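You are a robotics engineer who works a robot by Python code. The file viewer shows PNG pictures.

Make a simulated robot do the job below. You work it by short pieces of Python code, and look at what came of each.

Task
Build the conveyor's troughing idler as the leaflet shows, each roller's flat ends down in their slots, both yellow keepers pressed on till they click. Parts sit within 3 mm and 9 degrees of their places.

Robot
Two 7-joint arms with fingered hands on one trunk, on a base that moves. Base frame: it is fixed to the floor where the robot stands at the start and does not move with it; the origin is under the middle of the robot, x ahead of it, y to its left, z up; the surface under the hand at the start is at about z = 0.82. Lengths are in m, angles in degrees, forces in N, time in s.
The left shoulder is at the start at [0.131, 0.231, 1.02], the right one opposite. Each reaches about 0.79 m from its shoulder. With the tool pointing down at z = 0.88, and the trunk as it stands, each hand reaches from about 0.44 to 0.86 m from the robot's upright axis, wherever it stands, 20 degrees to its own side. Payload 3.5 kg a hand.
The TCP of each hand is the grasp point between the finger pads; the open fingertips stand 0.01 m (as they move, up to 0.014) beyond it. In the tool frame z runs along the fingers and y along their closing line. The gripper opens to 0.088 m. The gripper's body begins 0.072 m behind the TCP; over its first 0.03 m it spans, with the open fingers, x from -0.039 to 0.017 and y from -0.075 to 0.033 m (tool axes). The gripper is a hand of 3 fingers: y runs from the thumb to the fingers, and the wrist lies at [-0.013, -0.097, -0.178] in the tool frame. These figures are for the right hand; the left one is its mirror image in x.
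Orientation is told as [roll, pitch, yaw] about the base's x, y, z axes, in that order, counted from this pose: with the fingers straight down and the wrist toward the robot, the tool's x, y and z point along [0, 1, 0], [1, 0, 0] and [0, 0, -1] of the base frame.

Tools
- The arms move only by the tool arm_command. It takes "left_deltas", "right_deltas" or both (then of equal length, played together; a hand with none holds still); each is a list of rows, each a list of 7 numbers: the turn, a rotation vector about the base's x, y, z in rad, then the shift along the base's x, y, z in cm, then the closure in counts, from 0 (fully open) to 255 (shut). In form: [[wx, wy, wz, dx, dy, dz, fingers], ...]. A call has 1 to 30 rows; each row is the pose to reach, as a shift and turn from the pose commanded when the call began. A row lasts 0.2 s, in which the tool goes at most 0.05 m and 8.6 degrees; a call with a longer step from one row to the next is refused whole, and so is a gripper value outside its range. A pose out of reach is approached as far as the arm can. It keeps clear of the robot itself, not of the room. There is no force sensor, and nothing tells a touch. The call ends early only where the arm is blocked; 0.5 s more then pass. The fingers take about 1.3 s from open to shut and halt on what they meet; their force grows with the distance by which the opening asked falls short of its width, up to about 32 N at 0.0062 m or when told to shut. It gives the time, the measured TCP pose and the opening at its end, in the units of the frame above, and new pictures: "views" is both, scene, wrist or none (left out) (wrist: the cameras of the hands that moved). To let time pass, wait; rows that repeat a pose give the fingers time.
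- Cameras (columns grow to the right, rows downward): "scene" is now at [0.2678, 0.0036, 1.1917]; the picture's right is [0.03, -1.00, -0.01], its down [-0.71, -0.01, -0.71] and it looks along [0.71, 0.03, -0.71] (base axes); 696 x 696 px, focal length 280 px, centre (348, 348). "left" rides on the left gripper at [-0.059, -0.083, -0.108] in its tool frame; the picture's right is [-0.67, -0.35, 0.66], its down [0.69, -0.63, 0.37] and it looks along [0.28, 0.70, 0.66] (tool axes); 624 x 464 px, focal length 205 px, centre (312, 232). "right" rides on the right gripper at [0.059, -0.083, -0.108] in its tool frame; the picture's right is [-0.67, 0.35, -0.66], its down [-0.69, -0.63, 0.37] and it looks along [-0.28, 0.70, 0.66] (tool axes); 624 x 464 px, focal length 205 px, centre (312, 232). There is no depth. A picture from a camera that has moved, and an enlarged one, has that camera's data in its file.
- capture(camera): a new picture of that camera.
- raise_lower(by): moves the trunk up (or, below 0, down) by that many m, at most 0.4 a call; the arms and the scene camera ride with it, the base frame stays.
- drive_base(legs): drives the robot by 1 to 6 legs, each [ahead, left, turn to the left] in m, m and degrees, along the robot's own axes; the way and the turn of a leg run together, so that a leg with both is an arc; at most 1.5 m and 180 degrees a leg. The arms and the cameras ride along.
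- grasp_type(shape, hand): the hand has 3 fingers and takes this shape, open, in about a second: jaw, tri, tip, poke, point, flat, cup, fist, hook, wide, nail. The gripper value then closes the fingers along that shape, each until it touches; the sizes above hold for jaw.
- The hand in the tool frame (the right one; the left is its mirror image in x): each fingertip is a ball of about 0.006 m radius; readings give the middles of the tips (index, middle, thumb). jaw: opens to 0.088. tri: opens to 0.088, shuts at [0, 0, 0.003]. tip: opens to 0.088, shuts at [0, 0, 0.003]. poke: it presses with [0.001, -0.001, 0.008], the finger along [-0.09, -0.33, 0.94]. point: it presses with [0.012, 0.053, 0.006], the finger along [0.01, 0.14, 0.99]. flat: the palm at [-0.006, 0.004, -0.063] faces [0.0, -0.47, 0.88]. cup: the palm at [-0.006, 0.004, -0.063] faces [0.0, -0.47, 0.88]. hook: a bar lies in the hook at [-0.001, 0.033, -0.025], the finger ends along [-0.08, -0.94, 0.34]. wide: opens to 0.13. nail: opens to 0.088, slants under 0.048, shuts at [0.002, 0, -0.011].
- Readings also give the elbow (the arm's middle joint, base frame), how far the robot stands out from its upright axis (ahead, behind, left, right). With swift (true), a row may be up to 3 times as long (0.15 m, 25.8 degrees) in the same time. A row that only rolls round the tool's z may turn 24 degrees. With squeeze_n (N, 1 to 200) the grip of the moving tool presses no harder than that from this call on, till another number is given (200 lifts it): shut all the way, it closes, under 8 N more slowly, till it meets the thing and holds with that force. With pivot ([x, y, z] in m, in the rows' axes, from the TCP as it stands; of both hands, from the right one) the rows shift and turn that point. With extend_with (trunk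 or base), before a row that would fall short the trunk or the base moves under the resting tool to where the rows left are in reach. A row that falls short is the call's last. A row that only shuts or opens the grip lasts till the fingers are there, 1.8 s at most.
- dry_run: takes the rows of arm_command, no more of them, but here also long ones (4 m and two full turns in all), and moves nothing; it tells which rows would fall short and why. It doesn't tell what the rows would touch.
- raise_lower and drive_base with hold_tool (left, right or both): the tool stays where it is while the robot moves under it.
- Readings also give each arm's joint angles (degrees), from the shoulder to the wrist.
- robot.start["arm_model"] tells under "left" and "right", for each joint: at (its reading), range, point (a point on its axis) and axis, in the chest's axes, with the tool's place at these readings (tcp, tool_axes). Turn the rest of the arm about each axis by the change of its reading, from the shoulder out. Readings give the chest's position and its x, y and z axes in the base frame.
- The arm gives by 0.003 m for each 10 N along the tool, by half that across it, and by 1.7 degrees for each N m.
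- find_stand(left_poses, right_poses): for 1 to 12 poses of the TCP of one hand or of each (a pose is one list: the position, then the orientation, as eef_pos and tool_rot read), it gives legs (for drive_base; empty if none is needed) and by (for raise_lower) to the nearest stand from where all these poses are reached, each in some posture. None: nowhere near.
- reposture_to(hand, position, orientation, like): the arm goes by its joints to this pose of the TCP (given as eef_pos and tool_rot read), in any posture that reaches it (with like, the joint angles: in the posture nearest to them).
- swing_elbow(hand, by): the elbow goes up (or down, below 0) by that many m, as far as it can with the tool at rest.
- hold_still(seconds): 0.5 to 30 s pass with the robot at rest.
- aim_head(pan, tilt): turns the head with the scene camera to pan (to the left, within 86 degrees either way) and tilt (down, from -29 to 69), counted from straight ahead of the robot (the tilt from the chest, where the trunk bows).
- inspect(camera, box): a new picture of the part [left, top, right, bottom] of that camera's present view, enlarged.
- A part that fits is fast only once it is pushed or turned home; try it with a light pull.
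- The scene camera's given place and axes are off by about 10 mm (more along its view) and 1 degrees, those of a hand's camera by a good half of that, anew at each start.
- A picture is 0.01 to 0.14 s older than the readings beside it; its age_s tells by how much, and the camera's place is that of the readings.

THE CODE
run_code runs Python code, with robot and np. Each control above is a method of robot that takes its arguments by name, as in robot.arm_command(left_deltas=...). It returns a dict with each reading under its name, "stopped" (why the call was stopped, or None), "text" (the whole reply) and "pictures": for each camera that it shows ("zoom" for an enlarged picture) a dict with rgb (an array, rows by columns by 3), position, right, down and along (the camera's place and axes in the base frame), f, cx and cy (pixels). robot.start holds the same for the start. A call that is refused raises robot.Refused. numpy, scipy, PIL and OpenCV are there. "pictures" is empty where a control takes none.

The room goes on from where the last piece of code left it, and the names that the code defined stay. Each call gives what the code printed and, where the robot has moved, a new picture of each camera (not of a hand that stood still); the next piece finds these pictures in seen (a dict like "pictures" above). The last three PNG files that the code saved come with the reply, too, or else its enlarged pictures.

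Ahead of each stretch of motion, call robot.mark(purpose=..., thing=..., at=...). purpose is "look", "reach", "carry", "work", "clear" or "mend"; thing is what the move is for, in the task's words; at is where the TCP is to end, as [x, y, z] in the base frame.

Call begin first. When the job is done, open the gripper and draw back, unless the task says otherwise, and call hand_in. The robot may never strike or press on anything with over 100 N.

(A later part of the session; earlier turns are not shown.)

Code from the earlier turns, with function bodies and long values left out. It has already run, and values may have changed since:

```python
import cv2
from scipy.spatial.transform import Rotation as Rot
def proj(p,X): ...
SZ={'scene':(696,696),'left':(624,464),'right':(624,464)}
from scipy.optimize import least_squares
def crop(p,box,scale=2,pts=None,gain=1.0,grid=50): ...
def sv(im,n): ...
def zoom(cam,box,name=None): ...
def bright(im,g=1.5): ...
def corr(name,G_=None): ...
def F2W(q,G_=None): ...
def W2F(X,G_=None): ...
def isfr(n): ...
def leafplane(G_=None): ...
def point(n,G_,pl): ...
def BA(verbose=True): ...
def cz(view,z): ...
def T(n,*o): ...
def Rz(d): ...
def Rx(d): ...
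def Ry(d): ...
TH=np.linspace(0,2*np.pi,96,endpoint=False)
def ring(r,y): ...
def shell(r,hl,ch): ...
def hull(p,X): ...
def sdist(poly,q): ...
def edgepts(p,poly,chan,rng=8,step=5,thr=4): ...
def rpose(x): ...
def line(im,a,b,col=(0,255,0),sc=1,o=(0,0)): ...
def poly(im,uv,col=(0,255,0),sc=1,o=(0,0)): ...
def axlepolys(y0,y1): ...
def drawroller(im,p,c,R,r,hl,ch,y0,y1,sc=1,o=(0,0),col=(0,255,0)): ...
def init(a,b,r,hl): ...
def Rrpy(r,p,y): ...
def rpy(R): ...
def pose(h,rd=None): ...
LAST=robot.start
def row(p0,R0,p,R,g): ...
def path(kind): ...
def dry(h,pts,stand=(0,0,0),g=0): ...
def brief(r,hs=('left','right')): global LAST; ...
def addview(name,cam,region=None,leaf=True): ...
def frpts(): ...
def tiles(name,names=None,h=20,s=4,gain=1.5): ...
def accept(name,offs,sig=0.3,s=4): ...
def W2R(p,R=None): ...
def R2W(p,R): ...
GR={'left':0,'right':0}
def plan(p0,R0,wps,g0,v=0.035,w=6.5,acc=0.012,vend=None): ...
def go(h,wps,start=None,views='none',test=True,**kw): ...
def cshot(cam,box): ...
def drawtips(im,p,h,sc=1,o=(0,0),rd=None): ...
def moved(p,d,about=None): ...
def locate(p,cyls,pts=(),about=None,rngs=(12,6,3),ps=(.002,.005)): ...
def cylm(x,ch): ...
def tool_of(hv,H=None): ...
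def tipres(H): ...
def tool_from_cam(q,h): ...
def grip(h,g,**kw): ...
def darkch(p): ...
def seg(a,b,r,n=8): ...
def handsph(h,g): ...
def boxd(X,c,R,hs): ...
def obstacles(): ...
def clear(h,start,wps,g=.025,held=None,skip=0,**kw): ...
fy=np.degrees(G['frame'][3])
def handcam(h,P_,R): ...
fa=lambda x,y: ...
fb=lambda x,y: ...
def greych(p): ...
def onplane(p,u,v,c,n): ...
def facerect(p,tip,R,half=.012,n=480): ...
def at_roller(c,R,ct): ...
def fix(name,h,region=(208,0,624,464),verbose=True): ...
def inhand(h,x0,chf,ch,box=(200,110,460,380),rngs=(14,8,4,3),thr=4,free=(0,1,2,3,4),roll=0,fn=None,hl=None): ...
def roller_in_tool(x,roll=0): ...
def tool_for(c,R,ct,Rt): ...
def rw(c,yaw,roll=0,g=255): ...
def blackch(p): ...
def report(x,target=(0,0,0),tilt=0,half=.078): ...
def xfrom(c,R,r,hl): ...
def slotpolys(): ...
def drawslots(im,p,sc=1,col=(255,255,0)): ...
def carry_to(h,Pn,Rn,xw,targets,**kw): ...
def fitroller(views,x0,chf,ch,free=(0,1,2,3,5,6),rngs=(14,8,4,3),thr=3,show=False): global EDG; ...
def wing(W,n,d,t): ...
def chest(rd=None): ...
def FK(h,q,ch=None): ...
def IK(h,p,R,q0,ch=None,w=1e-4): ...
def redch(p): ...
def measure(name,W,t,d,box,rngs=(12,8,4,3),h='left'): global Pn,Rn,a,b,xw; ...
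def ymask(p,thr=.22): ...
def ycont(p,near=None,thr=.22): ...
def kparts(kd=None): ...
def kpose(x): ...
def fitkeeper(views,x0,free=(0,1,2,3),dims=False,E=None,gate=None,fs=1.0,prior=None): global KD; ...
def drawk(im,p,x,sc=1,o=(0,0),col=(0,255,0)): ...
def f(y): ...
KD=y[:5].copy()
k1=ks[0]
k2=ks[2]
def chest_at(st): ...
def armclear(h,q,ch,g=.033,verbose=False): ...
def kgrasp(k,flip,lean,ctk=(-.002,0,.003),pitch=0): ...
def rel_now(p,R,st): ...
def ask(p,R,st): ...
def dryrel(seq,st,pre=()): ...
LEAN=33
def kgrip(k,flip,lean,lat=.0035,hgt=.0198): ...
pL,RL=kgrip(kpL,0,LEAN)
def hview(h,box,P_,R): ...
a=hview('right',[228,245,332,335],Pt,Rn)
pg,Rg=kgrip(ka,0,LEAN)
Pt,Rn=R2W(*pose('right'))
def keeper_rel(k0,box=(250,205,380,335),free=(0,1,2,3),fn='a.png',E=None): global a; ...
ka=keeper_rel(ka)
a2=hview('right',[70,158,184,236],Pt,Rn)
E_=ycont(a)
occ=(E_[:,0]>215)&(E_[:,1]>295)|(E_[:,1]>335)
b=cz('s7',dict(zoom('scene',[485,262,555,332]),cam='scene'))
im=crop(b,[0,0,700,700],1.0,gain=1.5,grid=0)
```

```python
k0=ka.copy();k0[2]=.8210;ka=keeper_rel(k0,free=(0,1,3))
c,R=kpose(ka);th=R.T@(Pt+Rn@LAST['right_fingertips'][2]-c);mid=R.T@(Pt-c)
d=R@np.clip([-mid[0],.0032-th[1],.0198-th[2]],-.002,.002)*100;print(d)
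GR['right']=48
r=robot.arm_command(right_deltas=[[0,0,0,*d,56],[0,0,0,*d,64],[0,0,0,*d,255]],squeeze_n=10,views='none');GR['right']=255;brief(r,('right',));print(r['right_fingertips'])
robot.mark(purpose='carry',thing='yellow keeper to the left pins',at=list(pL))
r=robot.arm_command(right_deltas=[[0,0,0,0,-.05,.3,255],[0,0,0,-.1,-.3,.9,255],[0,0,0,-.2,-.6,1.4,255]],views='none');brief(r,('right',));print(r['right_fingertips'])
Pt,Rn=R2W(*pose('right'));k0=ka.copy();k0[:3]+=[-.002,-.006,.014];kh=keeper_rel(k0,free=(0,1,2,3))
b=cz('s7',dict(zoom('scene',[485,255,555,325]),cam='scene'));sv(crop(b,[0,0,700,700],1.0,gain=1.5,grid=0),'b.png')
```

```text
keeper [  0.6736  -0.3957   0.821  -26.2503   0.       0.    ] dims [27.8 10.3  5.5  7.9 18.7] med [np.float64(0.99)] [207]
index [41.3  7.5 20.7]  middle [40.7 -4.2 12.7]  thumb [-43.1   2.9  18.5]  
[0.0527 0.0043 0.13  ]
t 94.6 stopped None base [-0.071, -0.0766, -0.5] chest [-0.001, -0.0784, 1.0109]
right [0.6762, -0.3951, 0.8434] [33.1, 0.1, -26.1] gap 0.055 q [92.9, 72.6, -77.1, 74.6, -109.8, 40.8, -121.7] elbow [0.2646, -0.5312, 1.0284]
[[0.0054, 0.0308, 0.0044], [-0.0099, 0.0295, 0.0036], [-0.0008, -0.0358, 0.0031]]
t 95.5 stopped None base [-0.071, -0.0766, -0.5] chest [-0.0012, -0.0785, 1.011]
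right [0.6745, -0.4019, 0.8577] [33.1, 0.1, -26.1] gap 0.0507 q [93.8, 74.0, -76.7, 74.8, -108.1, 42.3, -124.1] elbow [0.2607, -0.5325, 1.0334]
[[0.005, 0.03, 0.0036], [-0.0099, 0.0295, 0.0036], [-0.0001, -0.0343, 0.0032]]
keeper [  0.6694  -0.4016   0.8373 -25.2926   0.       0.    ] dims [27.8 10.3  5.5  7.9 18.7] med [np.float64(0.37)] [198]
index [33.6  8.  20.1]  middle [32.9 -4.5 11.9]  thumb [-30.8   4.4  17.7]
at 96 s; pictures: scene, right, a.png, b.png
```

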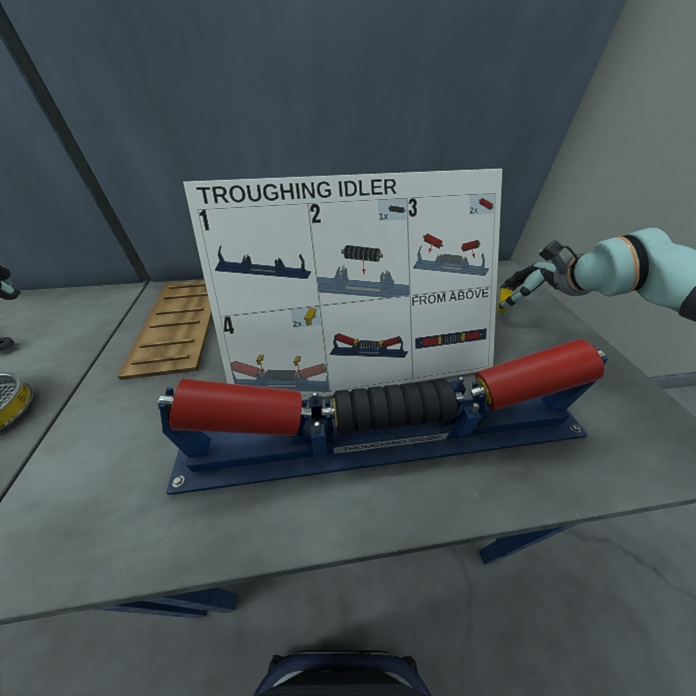

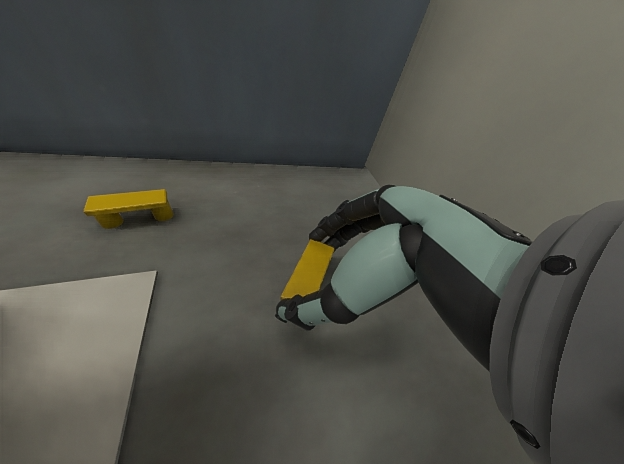

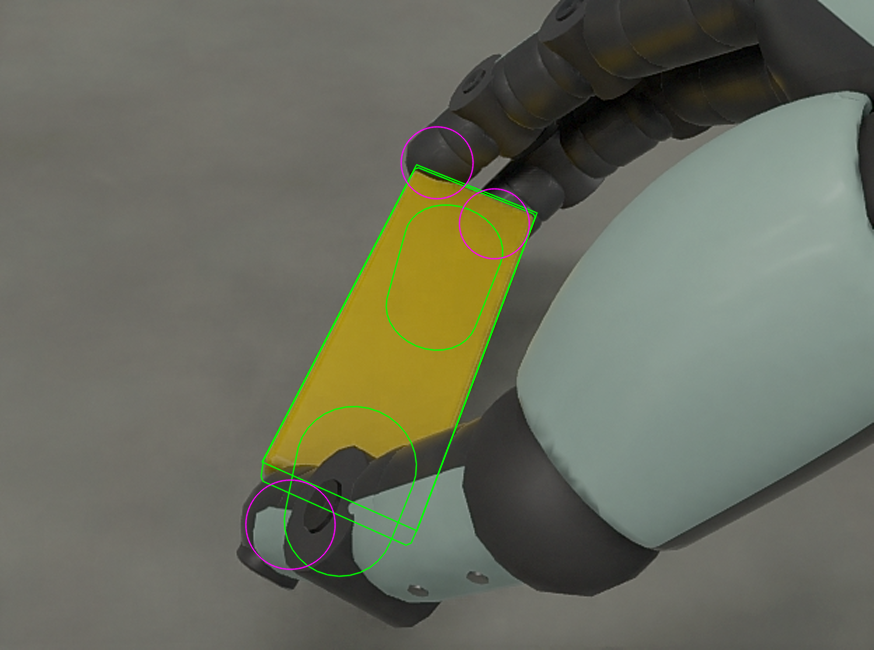

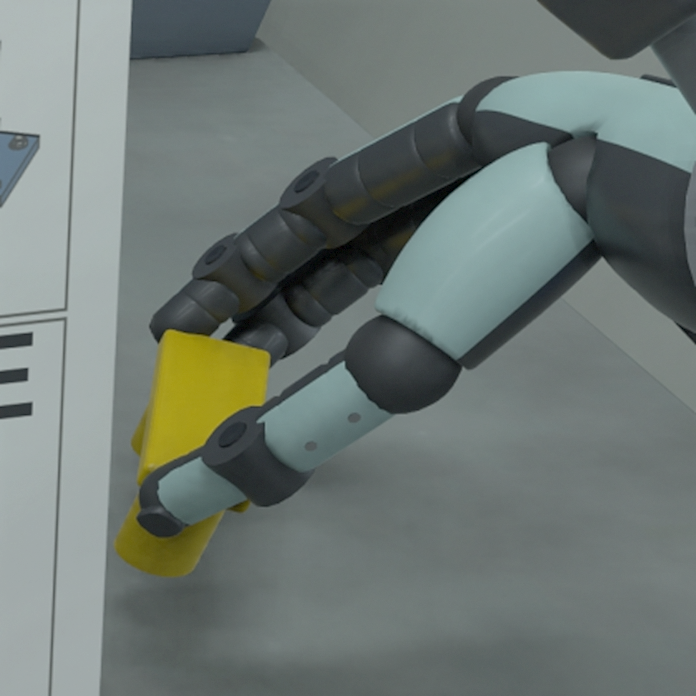

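```python
obst0=obstacles
def obstacles():
    ob=obst0();Rf=Rz(fy)
    ob['black']=(F2W([0,0,.0762]),Rf,np.array([.022,.07,.025]))
    for s,nm in((1,'L'),(-1,'R')): ob['wing'+nm]=(F2W([0,s*.171,.1045]),Rf@Rx(20*s),np.array([.022,.06,.025]))
    return ob
kh[2]-=.0012;kh[0]+=.001
c,R=kpose(kh);ckt,Rkt=Rn.T@(c-Pt),Rn.T@R
def kw(c,yaw,g=255): return tool_for(c,Rz(yaw),ckt,Rkt)+(g,)
heldK=[(ckt+Rkt@np.array(v),.009) for v in((.02,0,.008),(-.02,0,.008),(0,0,.018))]
wps=[kw([.645,-.44,.885],-24),kw([.55,-.455,.96],-17),kw([.43,-.36,1.008],-4),kw([.385,-.16,.985],6),kw(F2W([0,.088,.125]),fy),kw(F2W([0,.092,.0985]),fy)]
clear('right',(Pt,Rn),wps,g=.027,held=heldK)
r=go('right',wps,start=(Pt,Rn),v=.036,w=6,acc=.008,vend=.005);print(wps[-1][0],r and r['right_fingertips'])
```

```text
60 {'leaf': (np.float64(0.04), 0, 33), 'table': (np.float64(0.023), 0, 34), 'innerL': (np.float64(0.008), 59, 34), 'outerR': (np.float64(0.045), 25, 35), 'black': (np.float64(0.014), 59, 34), 'wingL': (np.float64(0.005), 59, 35), 'wingR': (np.float64(0.039), 30, 35)}
rows 25
t 101.5 stopped None base [-0.071, -0.0766, -0.5] chest [-0.0012, -0.0771, 1.0077]
right [0.3726, -0.0437, 0.9408] [33.5, 0.0, 7.1] gap 0.0496 q [114.3, 58.6, -71.3, 134.7, -139.7, 75.8, -83.6] elbow [0.3147, -0.4503, 1.0931]
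[ 0.3713 -0.0419  0.9401] [[0.0032, 0.0296, 0.0027], [-0.0093, 0.0291, 0.0029], [0.0003, -0.0337, 0.0027]]
at 102 s; pictures: scene, right
```

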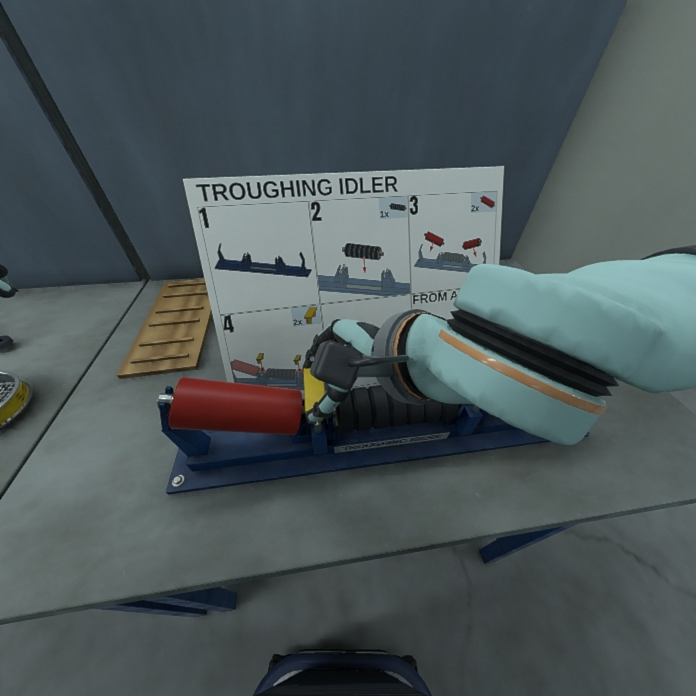

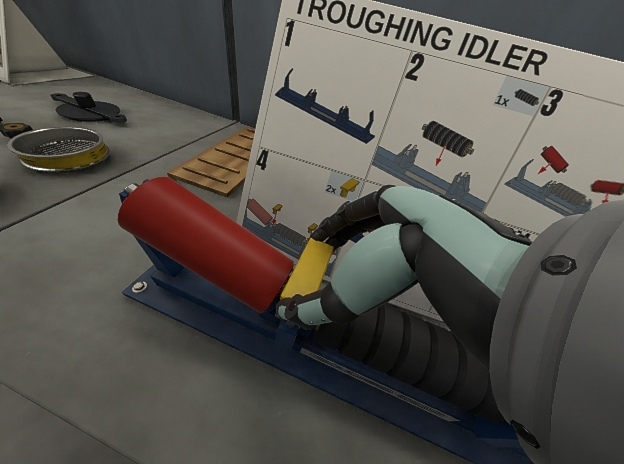

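```python
Pt,Rn=fix('r2','right',(110,0,624,400));fix('s8','scene',(140,160,560,500));fix('l17','left',(230,0,520,270))
def kviews(rn,sn,ln,X,half=(62,40,22)):
    out=[]
    for n,cam,hf in((rn,'right',half[0]),(sn,'scene',half[1]),(ln,'left',half[2])):
        if n is None: continue
        u=proj(corr(n),X)/3;W,H=SZ[cam];hy=hf if cam=='scene' else hf*H/W
        u[0]=np.clip(u[0],hf,W-hf);u[1]=np.clip(u[1],hy,H-hy)
        out.append(cz(n,dict(zoom(cam,[u[0]-hf,u[1]-hy,u[0]+hf,u[1]+hy]),cam=cam)))
    return out
def kreport(k,s):
    c,R=kpose(k);o=F2W([0,s,.0733]);Rf=Rz(fy)
    print('front socket',np.round(Rf.T@(c-R[:,0]*.02-o)*1e3+[20,0,0],1),'back socket',np.round(Rf.T@(c+R[:,0]*.02-o)*1e3-[20,0,0],1),'yaw,pitch,roll',np.round([k[3]-fy,k[4],k[5]],1))
def pins(im,p,s,sc=1):
    for a_ in(.02,-.02):
        poly(im,hull(p,F2W(np.array([(a_+r_*np.cos(t),s+r_*np.sin(t),h) for t in TH[::6] for r_,h in((.004,.0733),(.004,.085),(.002,.089))]))),(255,0,255),sc)
def kshow(vs,k,s,sc=1.0,gain=1.5):
    for p,fn in zip(vs,('a.png','b.png','c.png')):
        im=crop(p,[0,0,700,700],sc,gain=gain,grid=0);drawk(im,p,k,sc);pins(im,p,s,sc);sv(im,fn)
c=Pt+Rn@ckt;vs=kviews('r2','s8','l17',c+[0,0,.012])
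k0=np.r_[c,np.array(Rot.from_matrix(Rn@Rkt).as_euler('ZYX',degrees=True))];kreport(k0,.092);kshow(vs,k0,.092,1.2)
```

```text
r2 43 43
fix r2 43 rms 0.27 dv [ 0.  -0.1 -0.7] [ 0.3726 -0.042   0.9402] [33.39 -0.05  7.12]
s8 50 50
scene dv [ 0.3894 -0.2363  0.2925] [ 0.0184  0.0004 -0.0093]
l17 65 63
fix l17 63 rms 0.14 dv [-0.6  0.9  0. ] [0.3457 0.2312 1.0493] [ -0.19  -0.08 -30.17]
front socket [ 1.3 -0.1 25.2] back socket [ 1.3 -0.3 25.3] yaw,pitch,roll [-0.3 -0.2  0.3]
at 102 s; pictures: a.png, b.png, c.png
```

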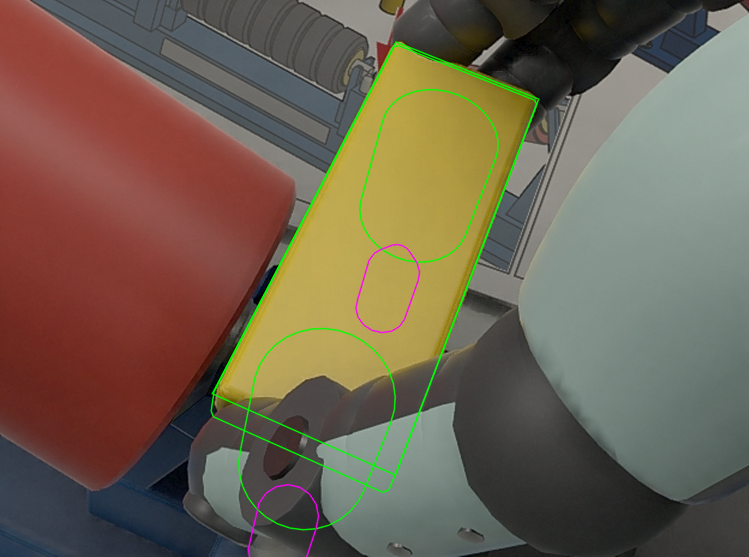

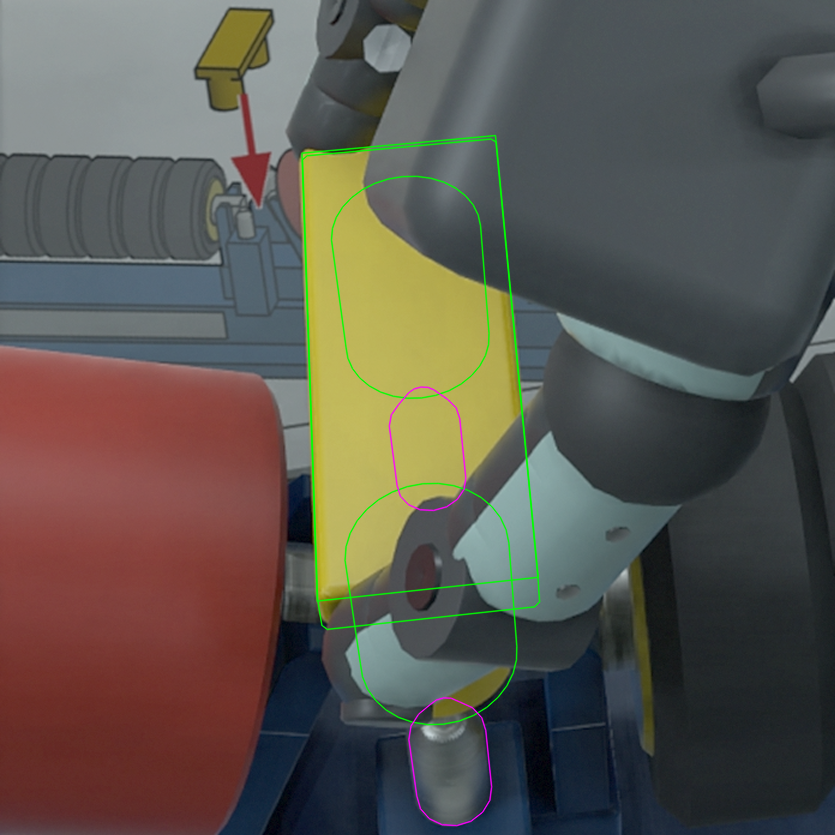

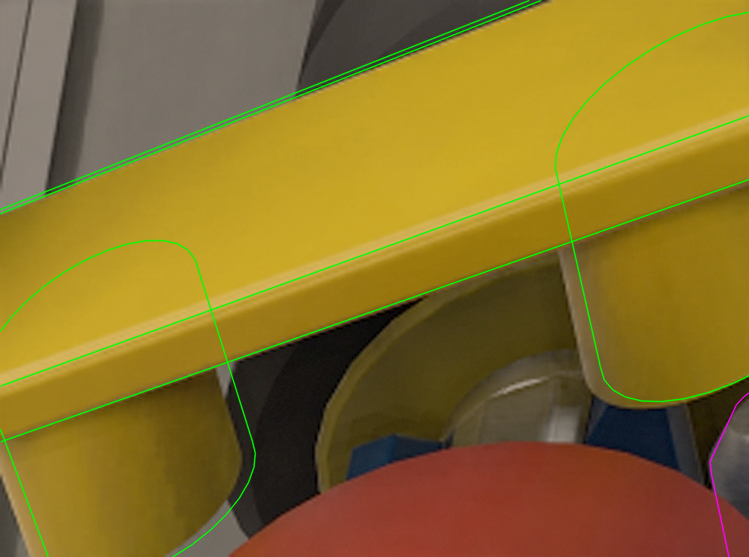

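```python
def ych(p):
    im=cv2.GaussianBlur(p['rgb'].astype(np.float32),(0,0),1.0);y=(im[...,1]-im[...,2])/(im[...,1]+im[...,2]+6)
    y=np.where(im[...,0]>1.7*im[...,1],0,y);return 100*np.clip(y,.1,.42)+0.08*np.clip(im[...,1]-im[...,2],0,150)
def kedges(p,k,ch,rng):
    c,R=kpose(k);H_=[hull(p,c+q@R.T) for q in kparts()];out=[]
    for i,h in enumerate(H_):
        e=edgepts(p,h,ch,rng,step=4,thr=3)
        if len(e):
            keep=np.ones(len(e),bool)
            for j,g in enumerate(H_):
                if j!=i: keep&=sdist(g,e)>rng*.6
            out.append(e[keep])
    return np.vstack(out) if out else np.zeros((0,2))
def refk(vs,k,rngs=(16,10,6,4),free=(0,1,2,3,4,5),dims=False):
    chs=[ych(p) for p in vs];k0=np.array(k)
    for rng in rngs:
        E=[kedges(p,k,ch,rng) for p,ch in zip(vs,chs)];k=np.array(k);fr=list(free)
        def f(y):
            kk=k.copy();kk[fr]=y;c,R=kpose(kk);P_=[c+q@R.T for q in kparts()]
            e=[np.min([sdist(hull(p,q),e) for q in P_],0)*np.linalg.norm(c-p['position'])/p['f']*1e4 for p,e in zip(vs,E) if len(e)]
            return np.r_[np.concatenate(e),((kk-k0)/[.002,.002,.002,3,3,3])[fr]*2]
        s=least_squares(f,k[fr],loss='cauchy',f_scale=max(2,rng/3),x_scale=np.array([.001]*3+[1]*3)[fr]);k[fr]=s.x
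    print('n',[len(e) for e in E],'med mm',np.round(np.median(np.abs(s.fun))/10,2));return k
KD[:]=[.0275,.0101,.0053,.0077,.0187]
vs=kviews('r2','s8','l17',c+[0,0,.006],(66,40,42));kc=refk(vs,k0);kreport(kc,.092);kshow(vs,kc,.092,1.1)
```

```text
n [127, 132, 219] med mm 0.11
front socket [ 2.2 -0.8 25.4] back socket [ 2.2 -0.9 25.6] yaw,pitch,roll [-0.2 -0.3 -2.7]
at 102 s; pictures: a.png, b.png, c.png
```

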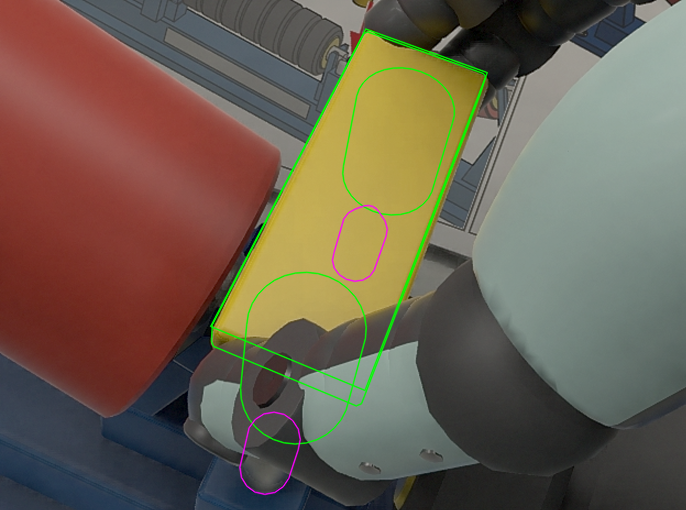

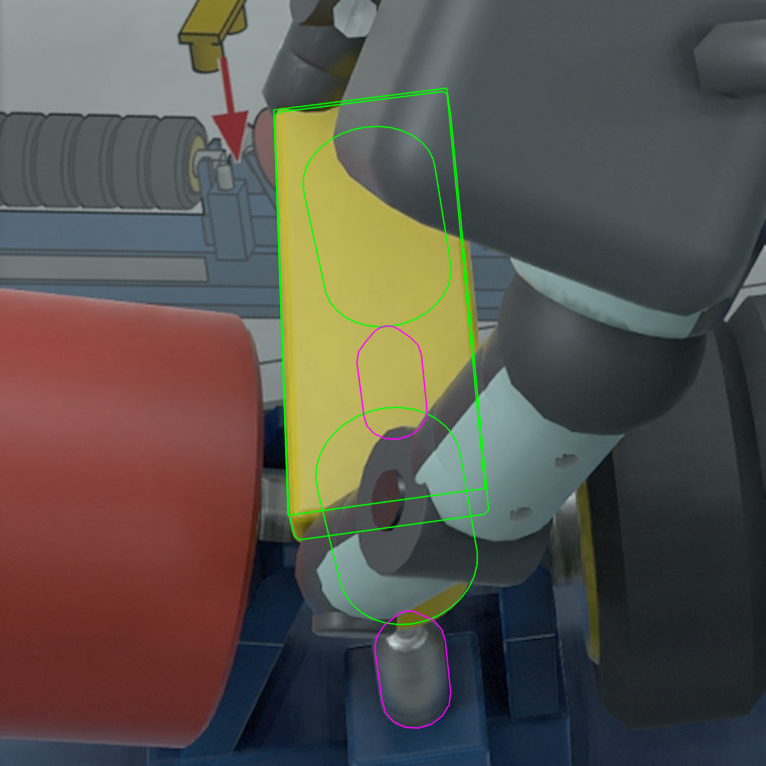

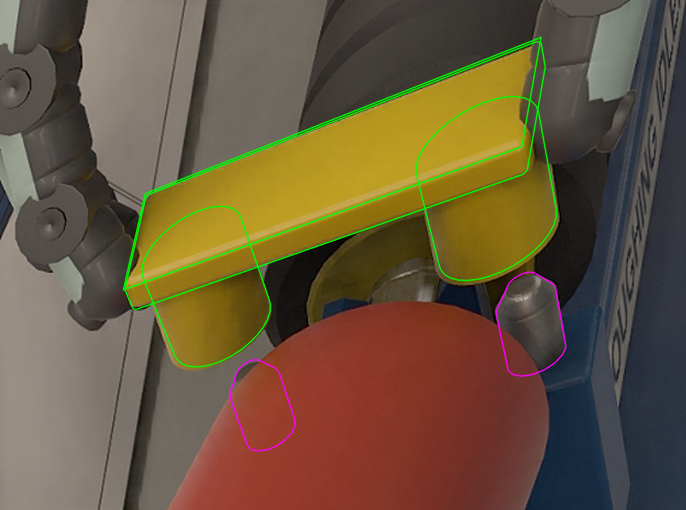

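```python
chs=[ych(p) for p in vs];KD[:]=[.0278,.0105,.0052,.008,.0187];k=kc.copy();k[5]=0
for rng in(8,5,4):
    E=[kedges(p,k,ch,rng) for p,ch in zip(vs,chs)]
    def f(y):
        c,R=kpose(y[:6]);P_=[c+q@R.T for q in kparts(y[6:])]
        e=[np.min([sdist(hull(p,q),e) for q in P_],0)*np.linalg.norm(c-p['position'])/p['f']*1e4 for p,e in zip(vs,E)]
        return np.r_[np.concatenate(e),(y[6:]-[.0278,.0104,.0053,.0079,.0187])/.0002]
    y=least_squares(f,np.r_[k,KD],loss='cauchy',f_scale=2,x_scale=[.001]*3+[1]*3+[.001]*5).x;k=y[:6];KD[:]=y[6:]
print(KD*1e3,np.median(np.abs(f(y)))/10);kc=k;kreport(kc,.092);kshow(vs,kc,.092,1.0)
```

```text
[28.0749 10.434   5.7992  7.9684 18.3675] 0.08826353443196748
front socket [ 1.9  0.3 25.2] back socket [ 1.9  0.2 25.5] yaw,pitch,roll [-0.1 -0.5  1. ]
at 102 s; pictures: a.png, b.png, c.png
```

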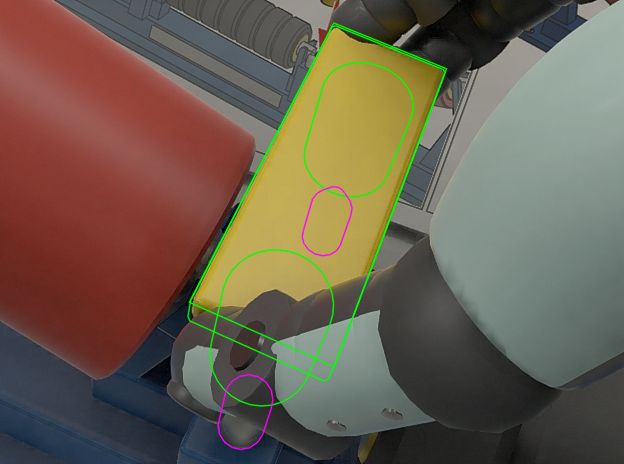

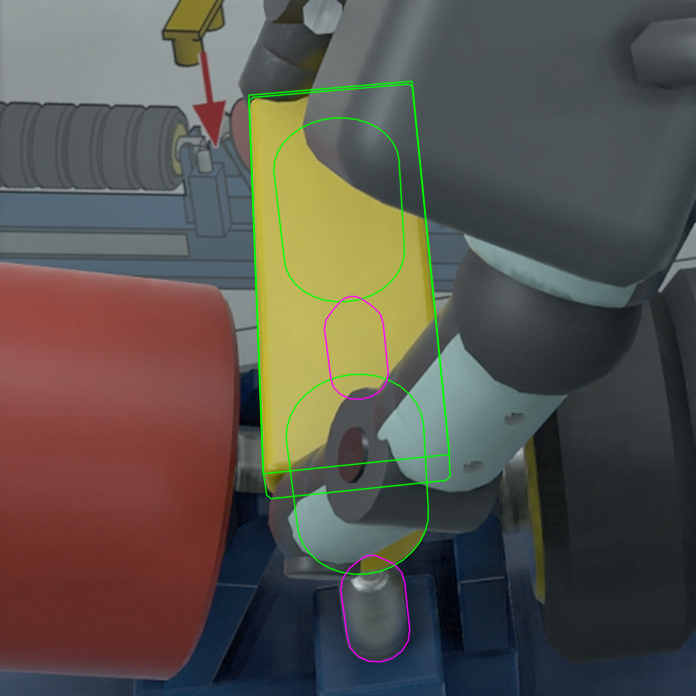

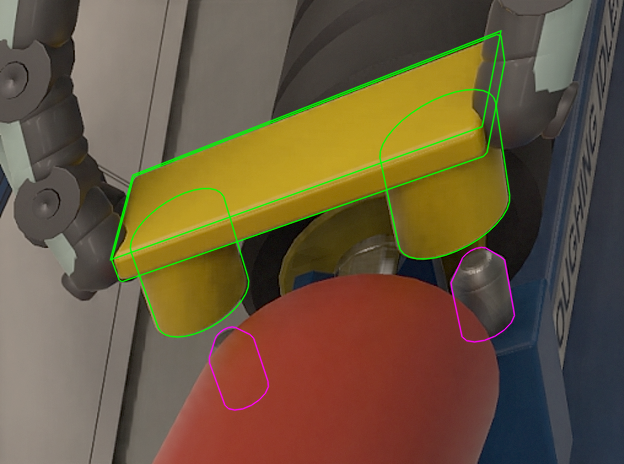

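```python
KD[:]=[.028,.01045,.0058,.00795,.0183]
def kmove(kc,s,hs,da=0,ds=0,**kw):
    c,R=kpose(kc);ct_,Rt_=Rn.T@(c-Pt),Rn.T@R
    return go('right',[tool_for(F2W([da,s+ds,.0733+h]),Rz(KY)@Ry(kc[4]*.5)@Rx(kc[5]*.5),ct_,Rt_)+(GR['right'],) for h in hs],start=(Pt,Rn),**kw)
NV=[20]
def kmeasure(s,h,gain=1.5,rngs=(14,8,5,4),lreg=(230,0,520,270),rreg=(110,0,624,400),sreg=(140,160,560,500)):
    global Pt,Rn,vs,kc
    NV[0]+=1;n=str(NV[0]);Pt,Rn=fix('r'+n,'right',rreg);fix('s'+n,'scene',sreg);fix('l'+n,'left',lreg)
    k=np.r_[F2W([0,s,.0733+h]),KY,0,0];vs=kviews('r'+n,'s'+n,'l'+n,k[:3]+[0,0,.006],(66,40,42));kc=refk(vs,k,rngs);kreport(kc,s);kshow(vs,kc,s,1.0,gain)
KY=fy
r=kmove(kc,.092,[.0172],da=-.0002,v=.006,acc=.004);kmeasure(.092,.0172)
```

```text
rows 2
t 102.2 stopped None base [-0.071, -0.0766, -0.5] chest [-0.0012, -0.0771, 1.0077]
right [0.3712, -0.0446, 0.9332] [32.9, 0.0, 7.1] gap 0.0495 q [113.9, 58.2, -72.1, 135.3, -141.0, 76.2, -83.1] elbow [0.3137, -0.4469, 1.0894]
r21 37 37
fix r21 37 rms 0.31 dv [ 0.5 -0.4  1. ] [ 0.3708 -0.0427  0.9328] [32.87  0.12  7.12]
s21 53 52
scene dv [ 0.4282 -0.2121  0.2773] [ 0.0146 -0.0026 -0.0102]
l21 67 67
fix l21 67 rms 0.19 dv [-0.6  1.  -0. ] [0.3457 0.2313 1.0493] [ -0.19  -0.08 -30.17]
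n [164, 135, 245] med mm 0.1
front socket [ 0.3 -0.6 17.5] back socket [ 0.2 -0.2 18.1] yaw,pitch,roll [ 0.5 -0.8  0.6]
at 102 s; pictures: scene, right, a.png, b.png, c.png
```

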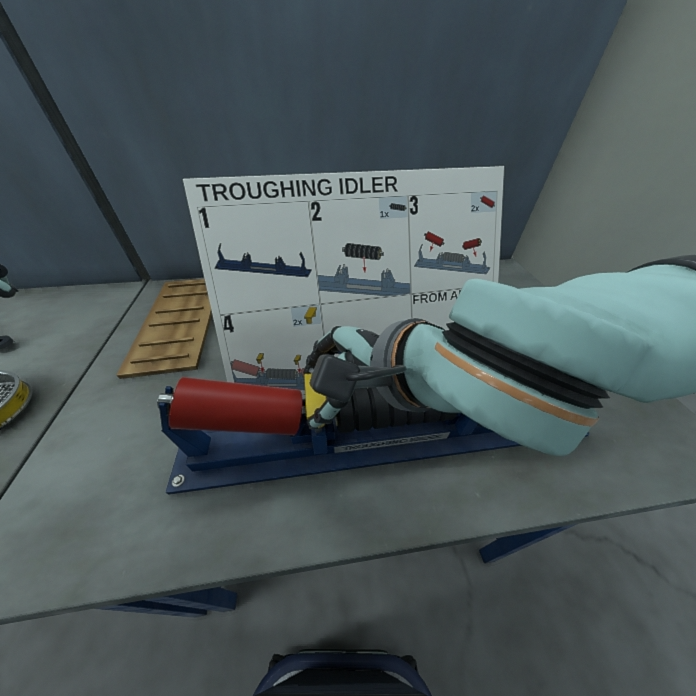

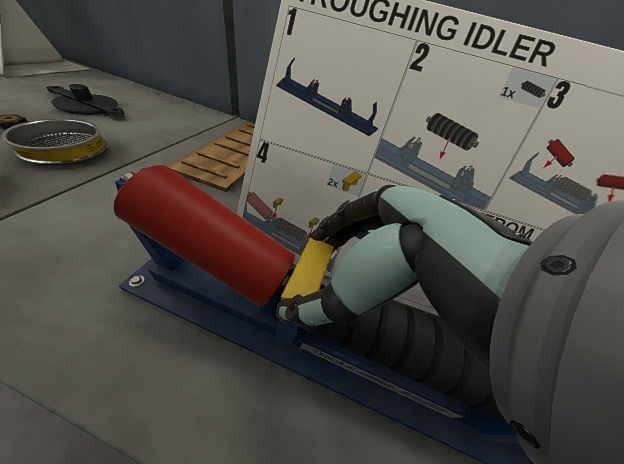

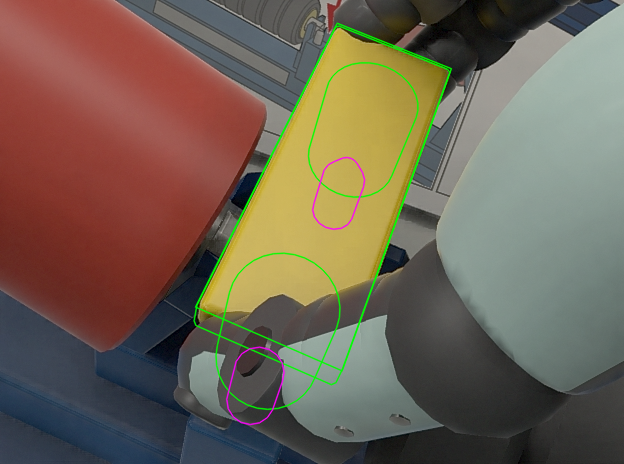

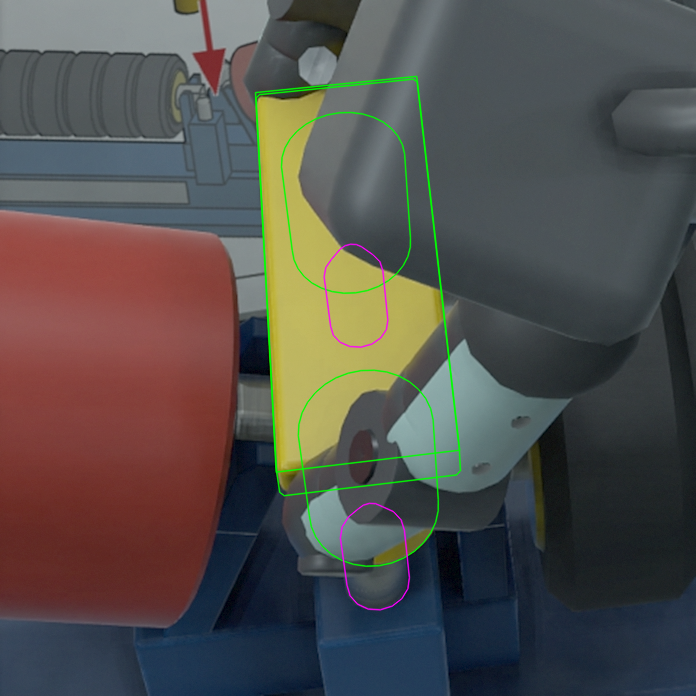

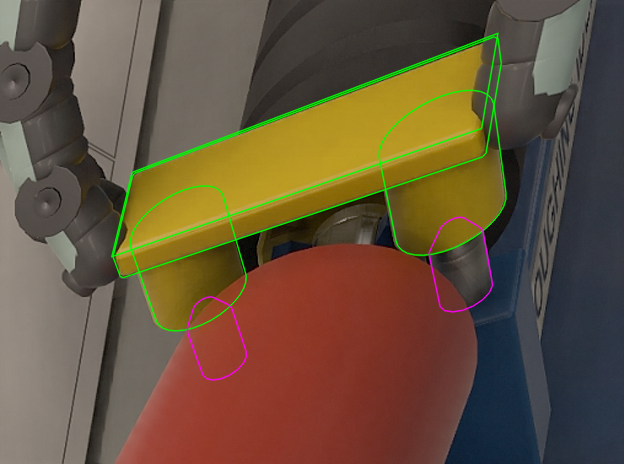

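```python
robot.mark(purpose='work',thing='press the yellow keeper onto the left pins',at=list(pL))
r=kmove(kc,.092,[.014,.007,-.001],da=-.0002,ds=.0001,v=.005,acc=.003,vend=.002);print(r['right_fingertips']);kmeasure(.092,.002,rngs=(24,14,8,5,4))
```

```text
rows 5
t 103.6 stopped None base [-0.071, -0.0766, -0.5] chest [-0.0015, -0.0772, 1.0078]
right [0.3695, -0.0431, 0.9148] [32.5, 0.7, 6.7] gap 0.0494 q [112.3, 56.9, -74.0, 135.6, -144.3, 76.7, -81.6] elbow [0.3207, -0.4452, 1.0815]
[[0.004, 0.0299, 0.0038], [-0.0093, 0.0291, 0.0029], [0.0003, -0.0337, 0.0027]]
r22 35 33
fix r22 33 rms 0.27 dv [-0.8 -0.3  0.2] [ 0.3703 -0.0421  0.9143] [32.44  0.68  6.7 ]
s22 57 56
scene dv [ 0.5062 -0.2396  0.2054] [ 0.0137 -0.0017 -0.0117]
l22 69 69
fix l22 69 rms 0.15 dv [-0.6  0.9 -0.1] [0.3455 0.2311 1.0494] [ -0.16  -0.09 -30.16]
n [164, 124, 110] med mm 0.13
front socket [-0.1  0.1  0.2] back socket [-0.1  0.1 -0.2] yaw,pitch,roll [-0.   0.6  0.1]
at 104 s; pictures: scene, right, a.png, b.png, c.png
```

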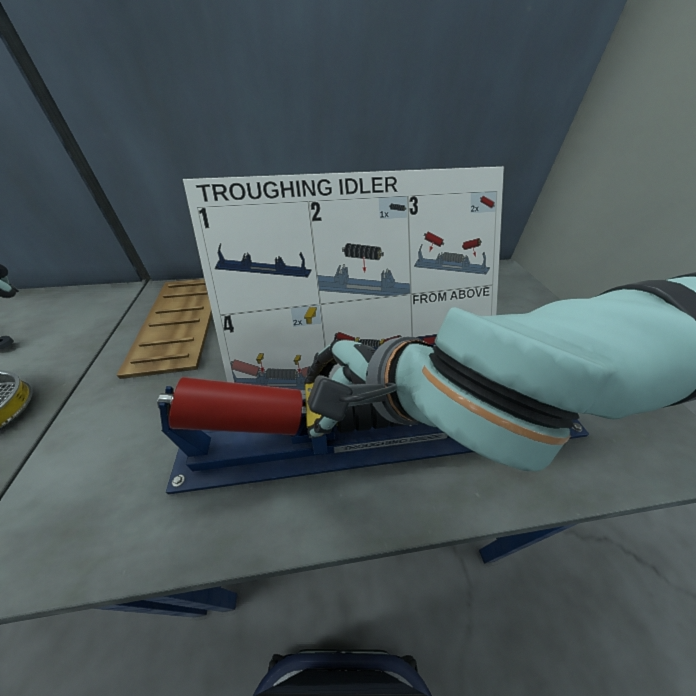

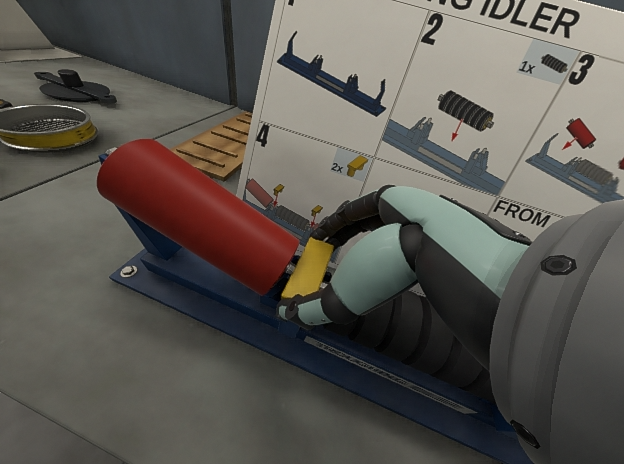

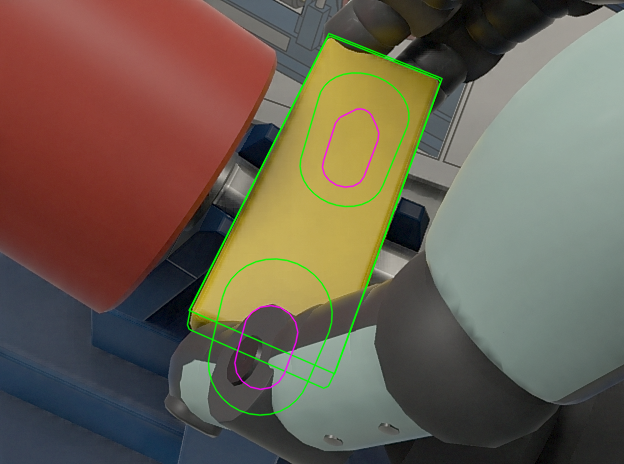

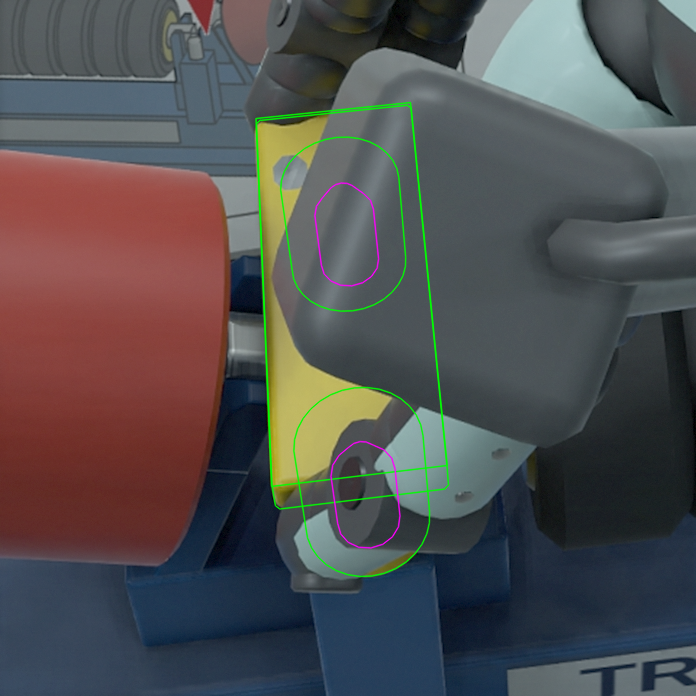

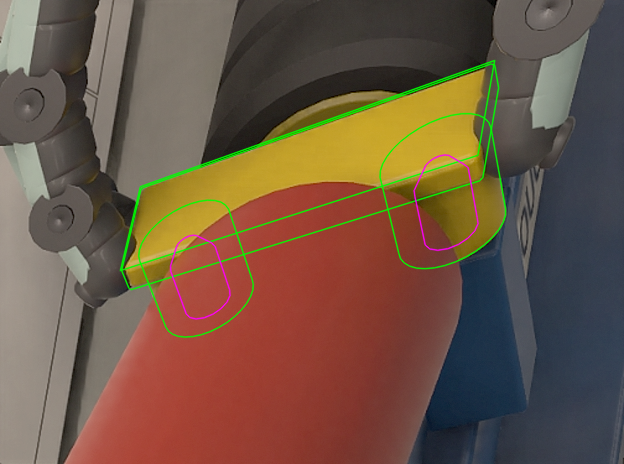

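```python
P_seat=Pt.copy()
r=robot.arm_command(right_deltas=[[0,0,0,0,0,-.1,255],[0,0,0,0,0,-.25,255],[0,0,0,0,0,-.4,255],[0,0,0,0,0,-.5,255]],squeeze_n=20,views='none');brief(r,('right',));print(r['right_fingertips'])
kmeasure(.092,0,rngs=(8,5,4));print('hand moved',(Pt-P_seat)*1e3)
```

```text
t 104.5 stopped None base [-0.071, -0.0766, -0.5] chest [-0.0023, -0.0774, 1.0071]
right [0.3705, -0.044, 0.9132] [32.7, 0.5, 6.8] gap 0.046 q [112.0, 56.9, -74.2, 135.6, -144.9, 76.5, -81.4] elbow [0.319, -0.4436, 1.0788]
[[0.0053, 0.0293, 0.0027], [-0.0098, 0.0279, 0.0023], [0.0003, -0.0319, 0.0033]]
r23 33 31
fix r23 31 rms 0.35 dv [-0.4 -0.5  1.2] [ 0.3701 -0.0422  0.9129] [32.53  0.5   6.76]
s23 58 55
scene dv [ 0.433  -0.2708  0.34  ] [ 0.0144 -0.0076 -0.0161]
l23 69 69
fix l23 69 rms 0.14 dv [-0.7  1.  -0. ] [0.3452 0.2313 1.0493] [ -0.17  -0.09 -30.16]
n [171, 127, 105] med mm 0.14
front socket [-0.1  0.1  0.2] back socket [-0.1  0.1 -0.2] yaw,pitch,roll [-0.1  0.6 -0.1]
hand moved [-0.2076 -0.0861 -1.428 ]
at 105 s; pictures: scene, right, a.png, b.png, c.png
```

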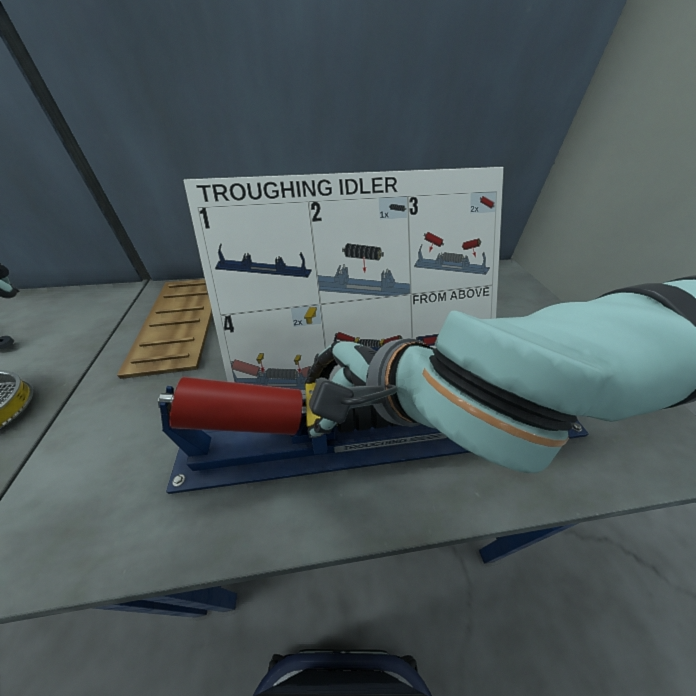

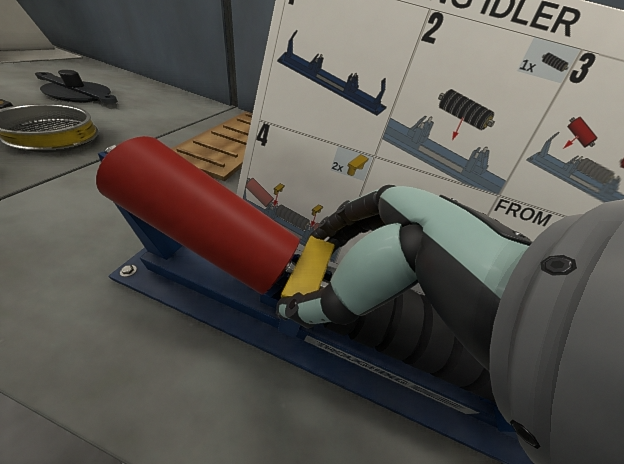

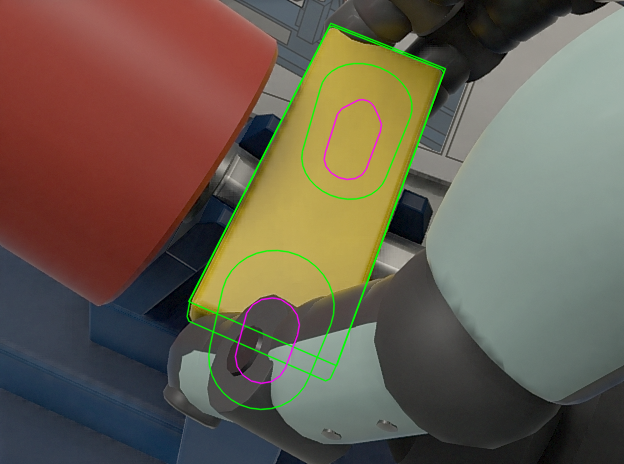

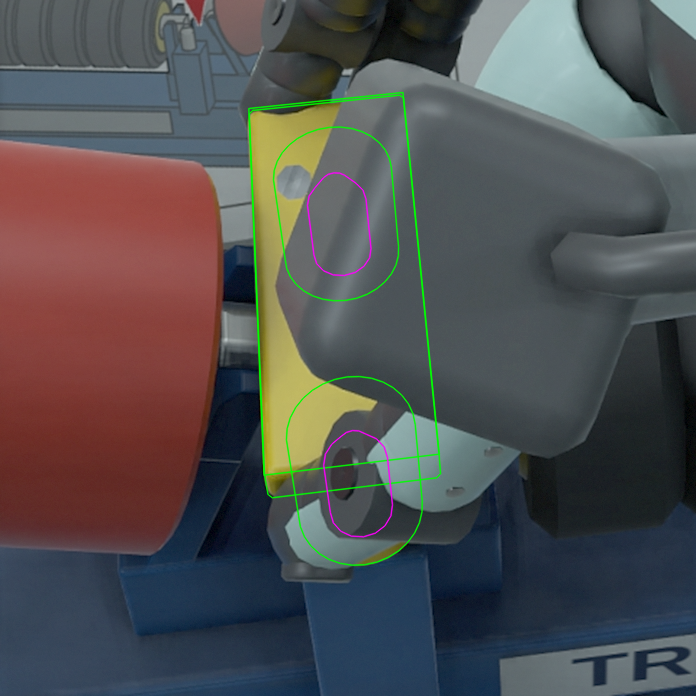

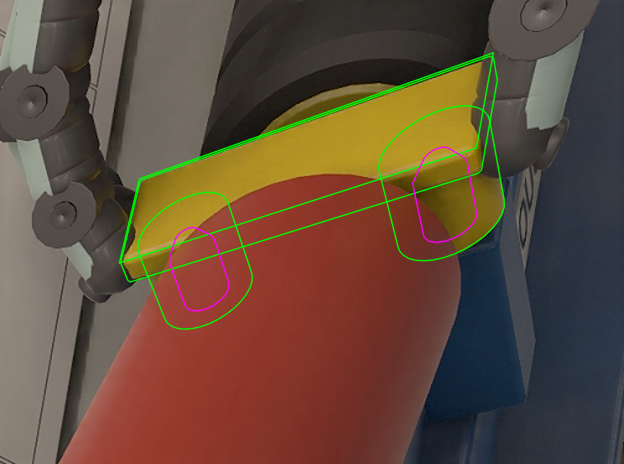

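```python
robot.mark(purpose='work',thing='light pull on the left keeper',at=list(P_seat+[0,0,.003]))
r=robot.arm_command(right_deltas=[[0,0,0,0,0,.25,255],[0,0,0,0,0,.55,255],[0,0,0,0,0,.75,255],[0,0,0,0,0,.85,255]],squeeze_n=8,views='none');brief(r,('right',));print(r['right_fingertips'])
kmeasure(.092,0.001,rngs=(20,12,8,5,4));print('hand moved',(Pt-P_seat)*1e3)
```

```text
t 105.6 stopped None base [-0.071, -0.0766, -0.5] chest [-0.0017, -0.0767, 1.0082]
right [0.371, -0.0431, 0.9164] [32.5, 0.8, 6.6] gap 0.0486 q [112.6, 57.0, -73.8, 135.6, -144.0, 76.9, -81.7] elbow [0.3198, -0.4458, 1.0828]
[[0.0054, 0.0306, 0.0028], [-0.0094, 0.0299, 0.0037], [-0.0005, -0.0334, 0.0021]]
r24 35 33
fix r24 33 rms 0.31 dv [ 0.4 -0.4  0.4] [ 0.3704 -0.042   0.9151] [32.35  0.81  6.6 ]
s24 57 56
scene dv [ 0.5447 -0.2853  0.3263] [ 0.0134 -0.0063 -0.0096]
l24 69 68
fix l24 68 rms 0.14 dv [-0.6  0.8  0.1] [0.3458 0.2313 1.0494] [ -0.19  -0.09 -30.17]
n [166, 122, 106] med mm 0.13
front socket [-0.1  0.1  0.1] back socket [-0.1  0.1 -0.3] yaw,pitch,roll [ 0.   0.6 -0.1]
hand moved [0.1086 0.0812 0.7749]
at 106 s; pictures: scene, a.png, b.png, c.png
```

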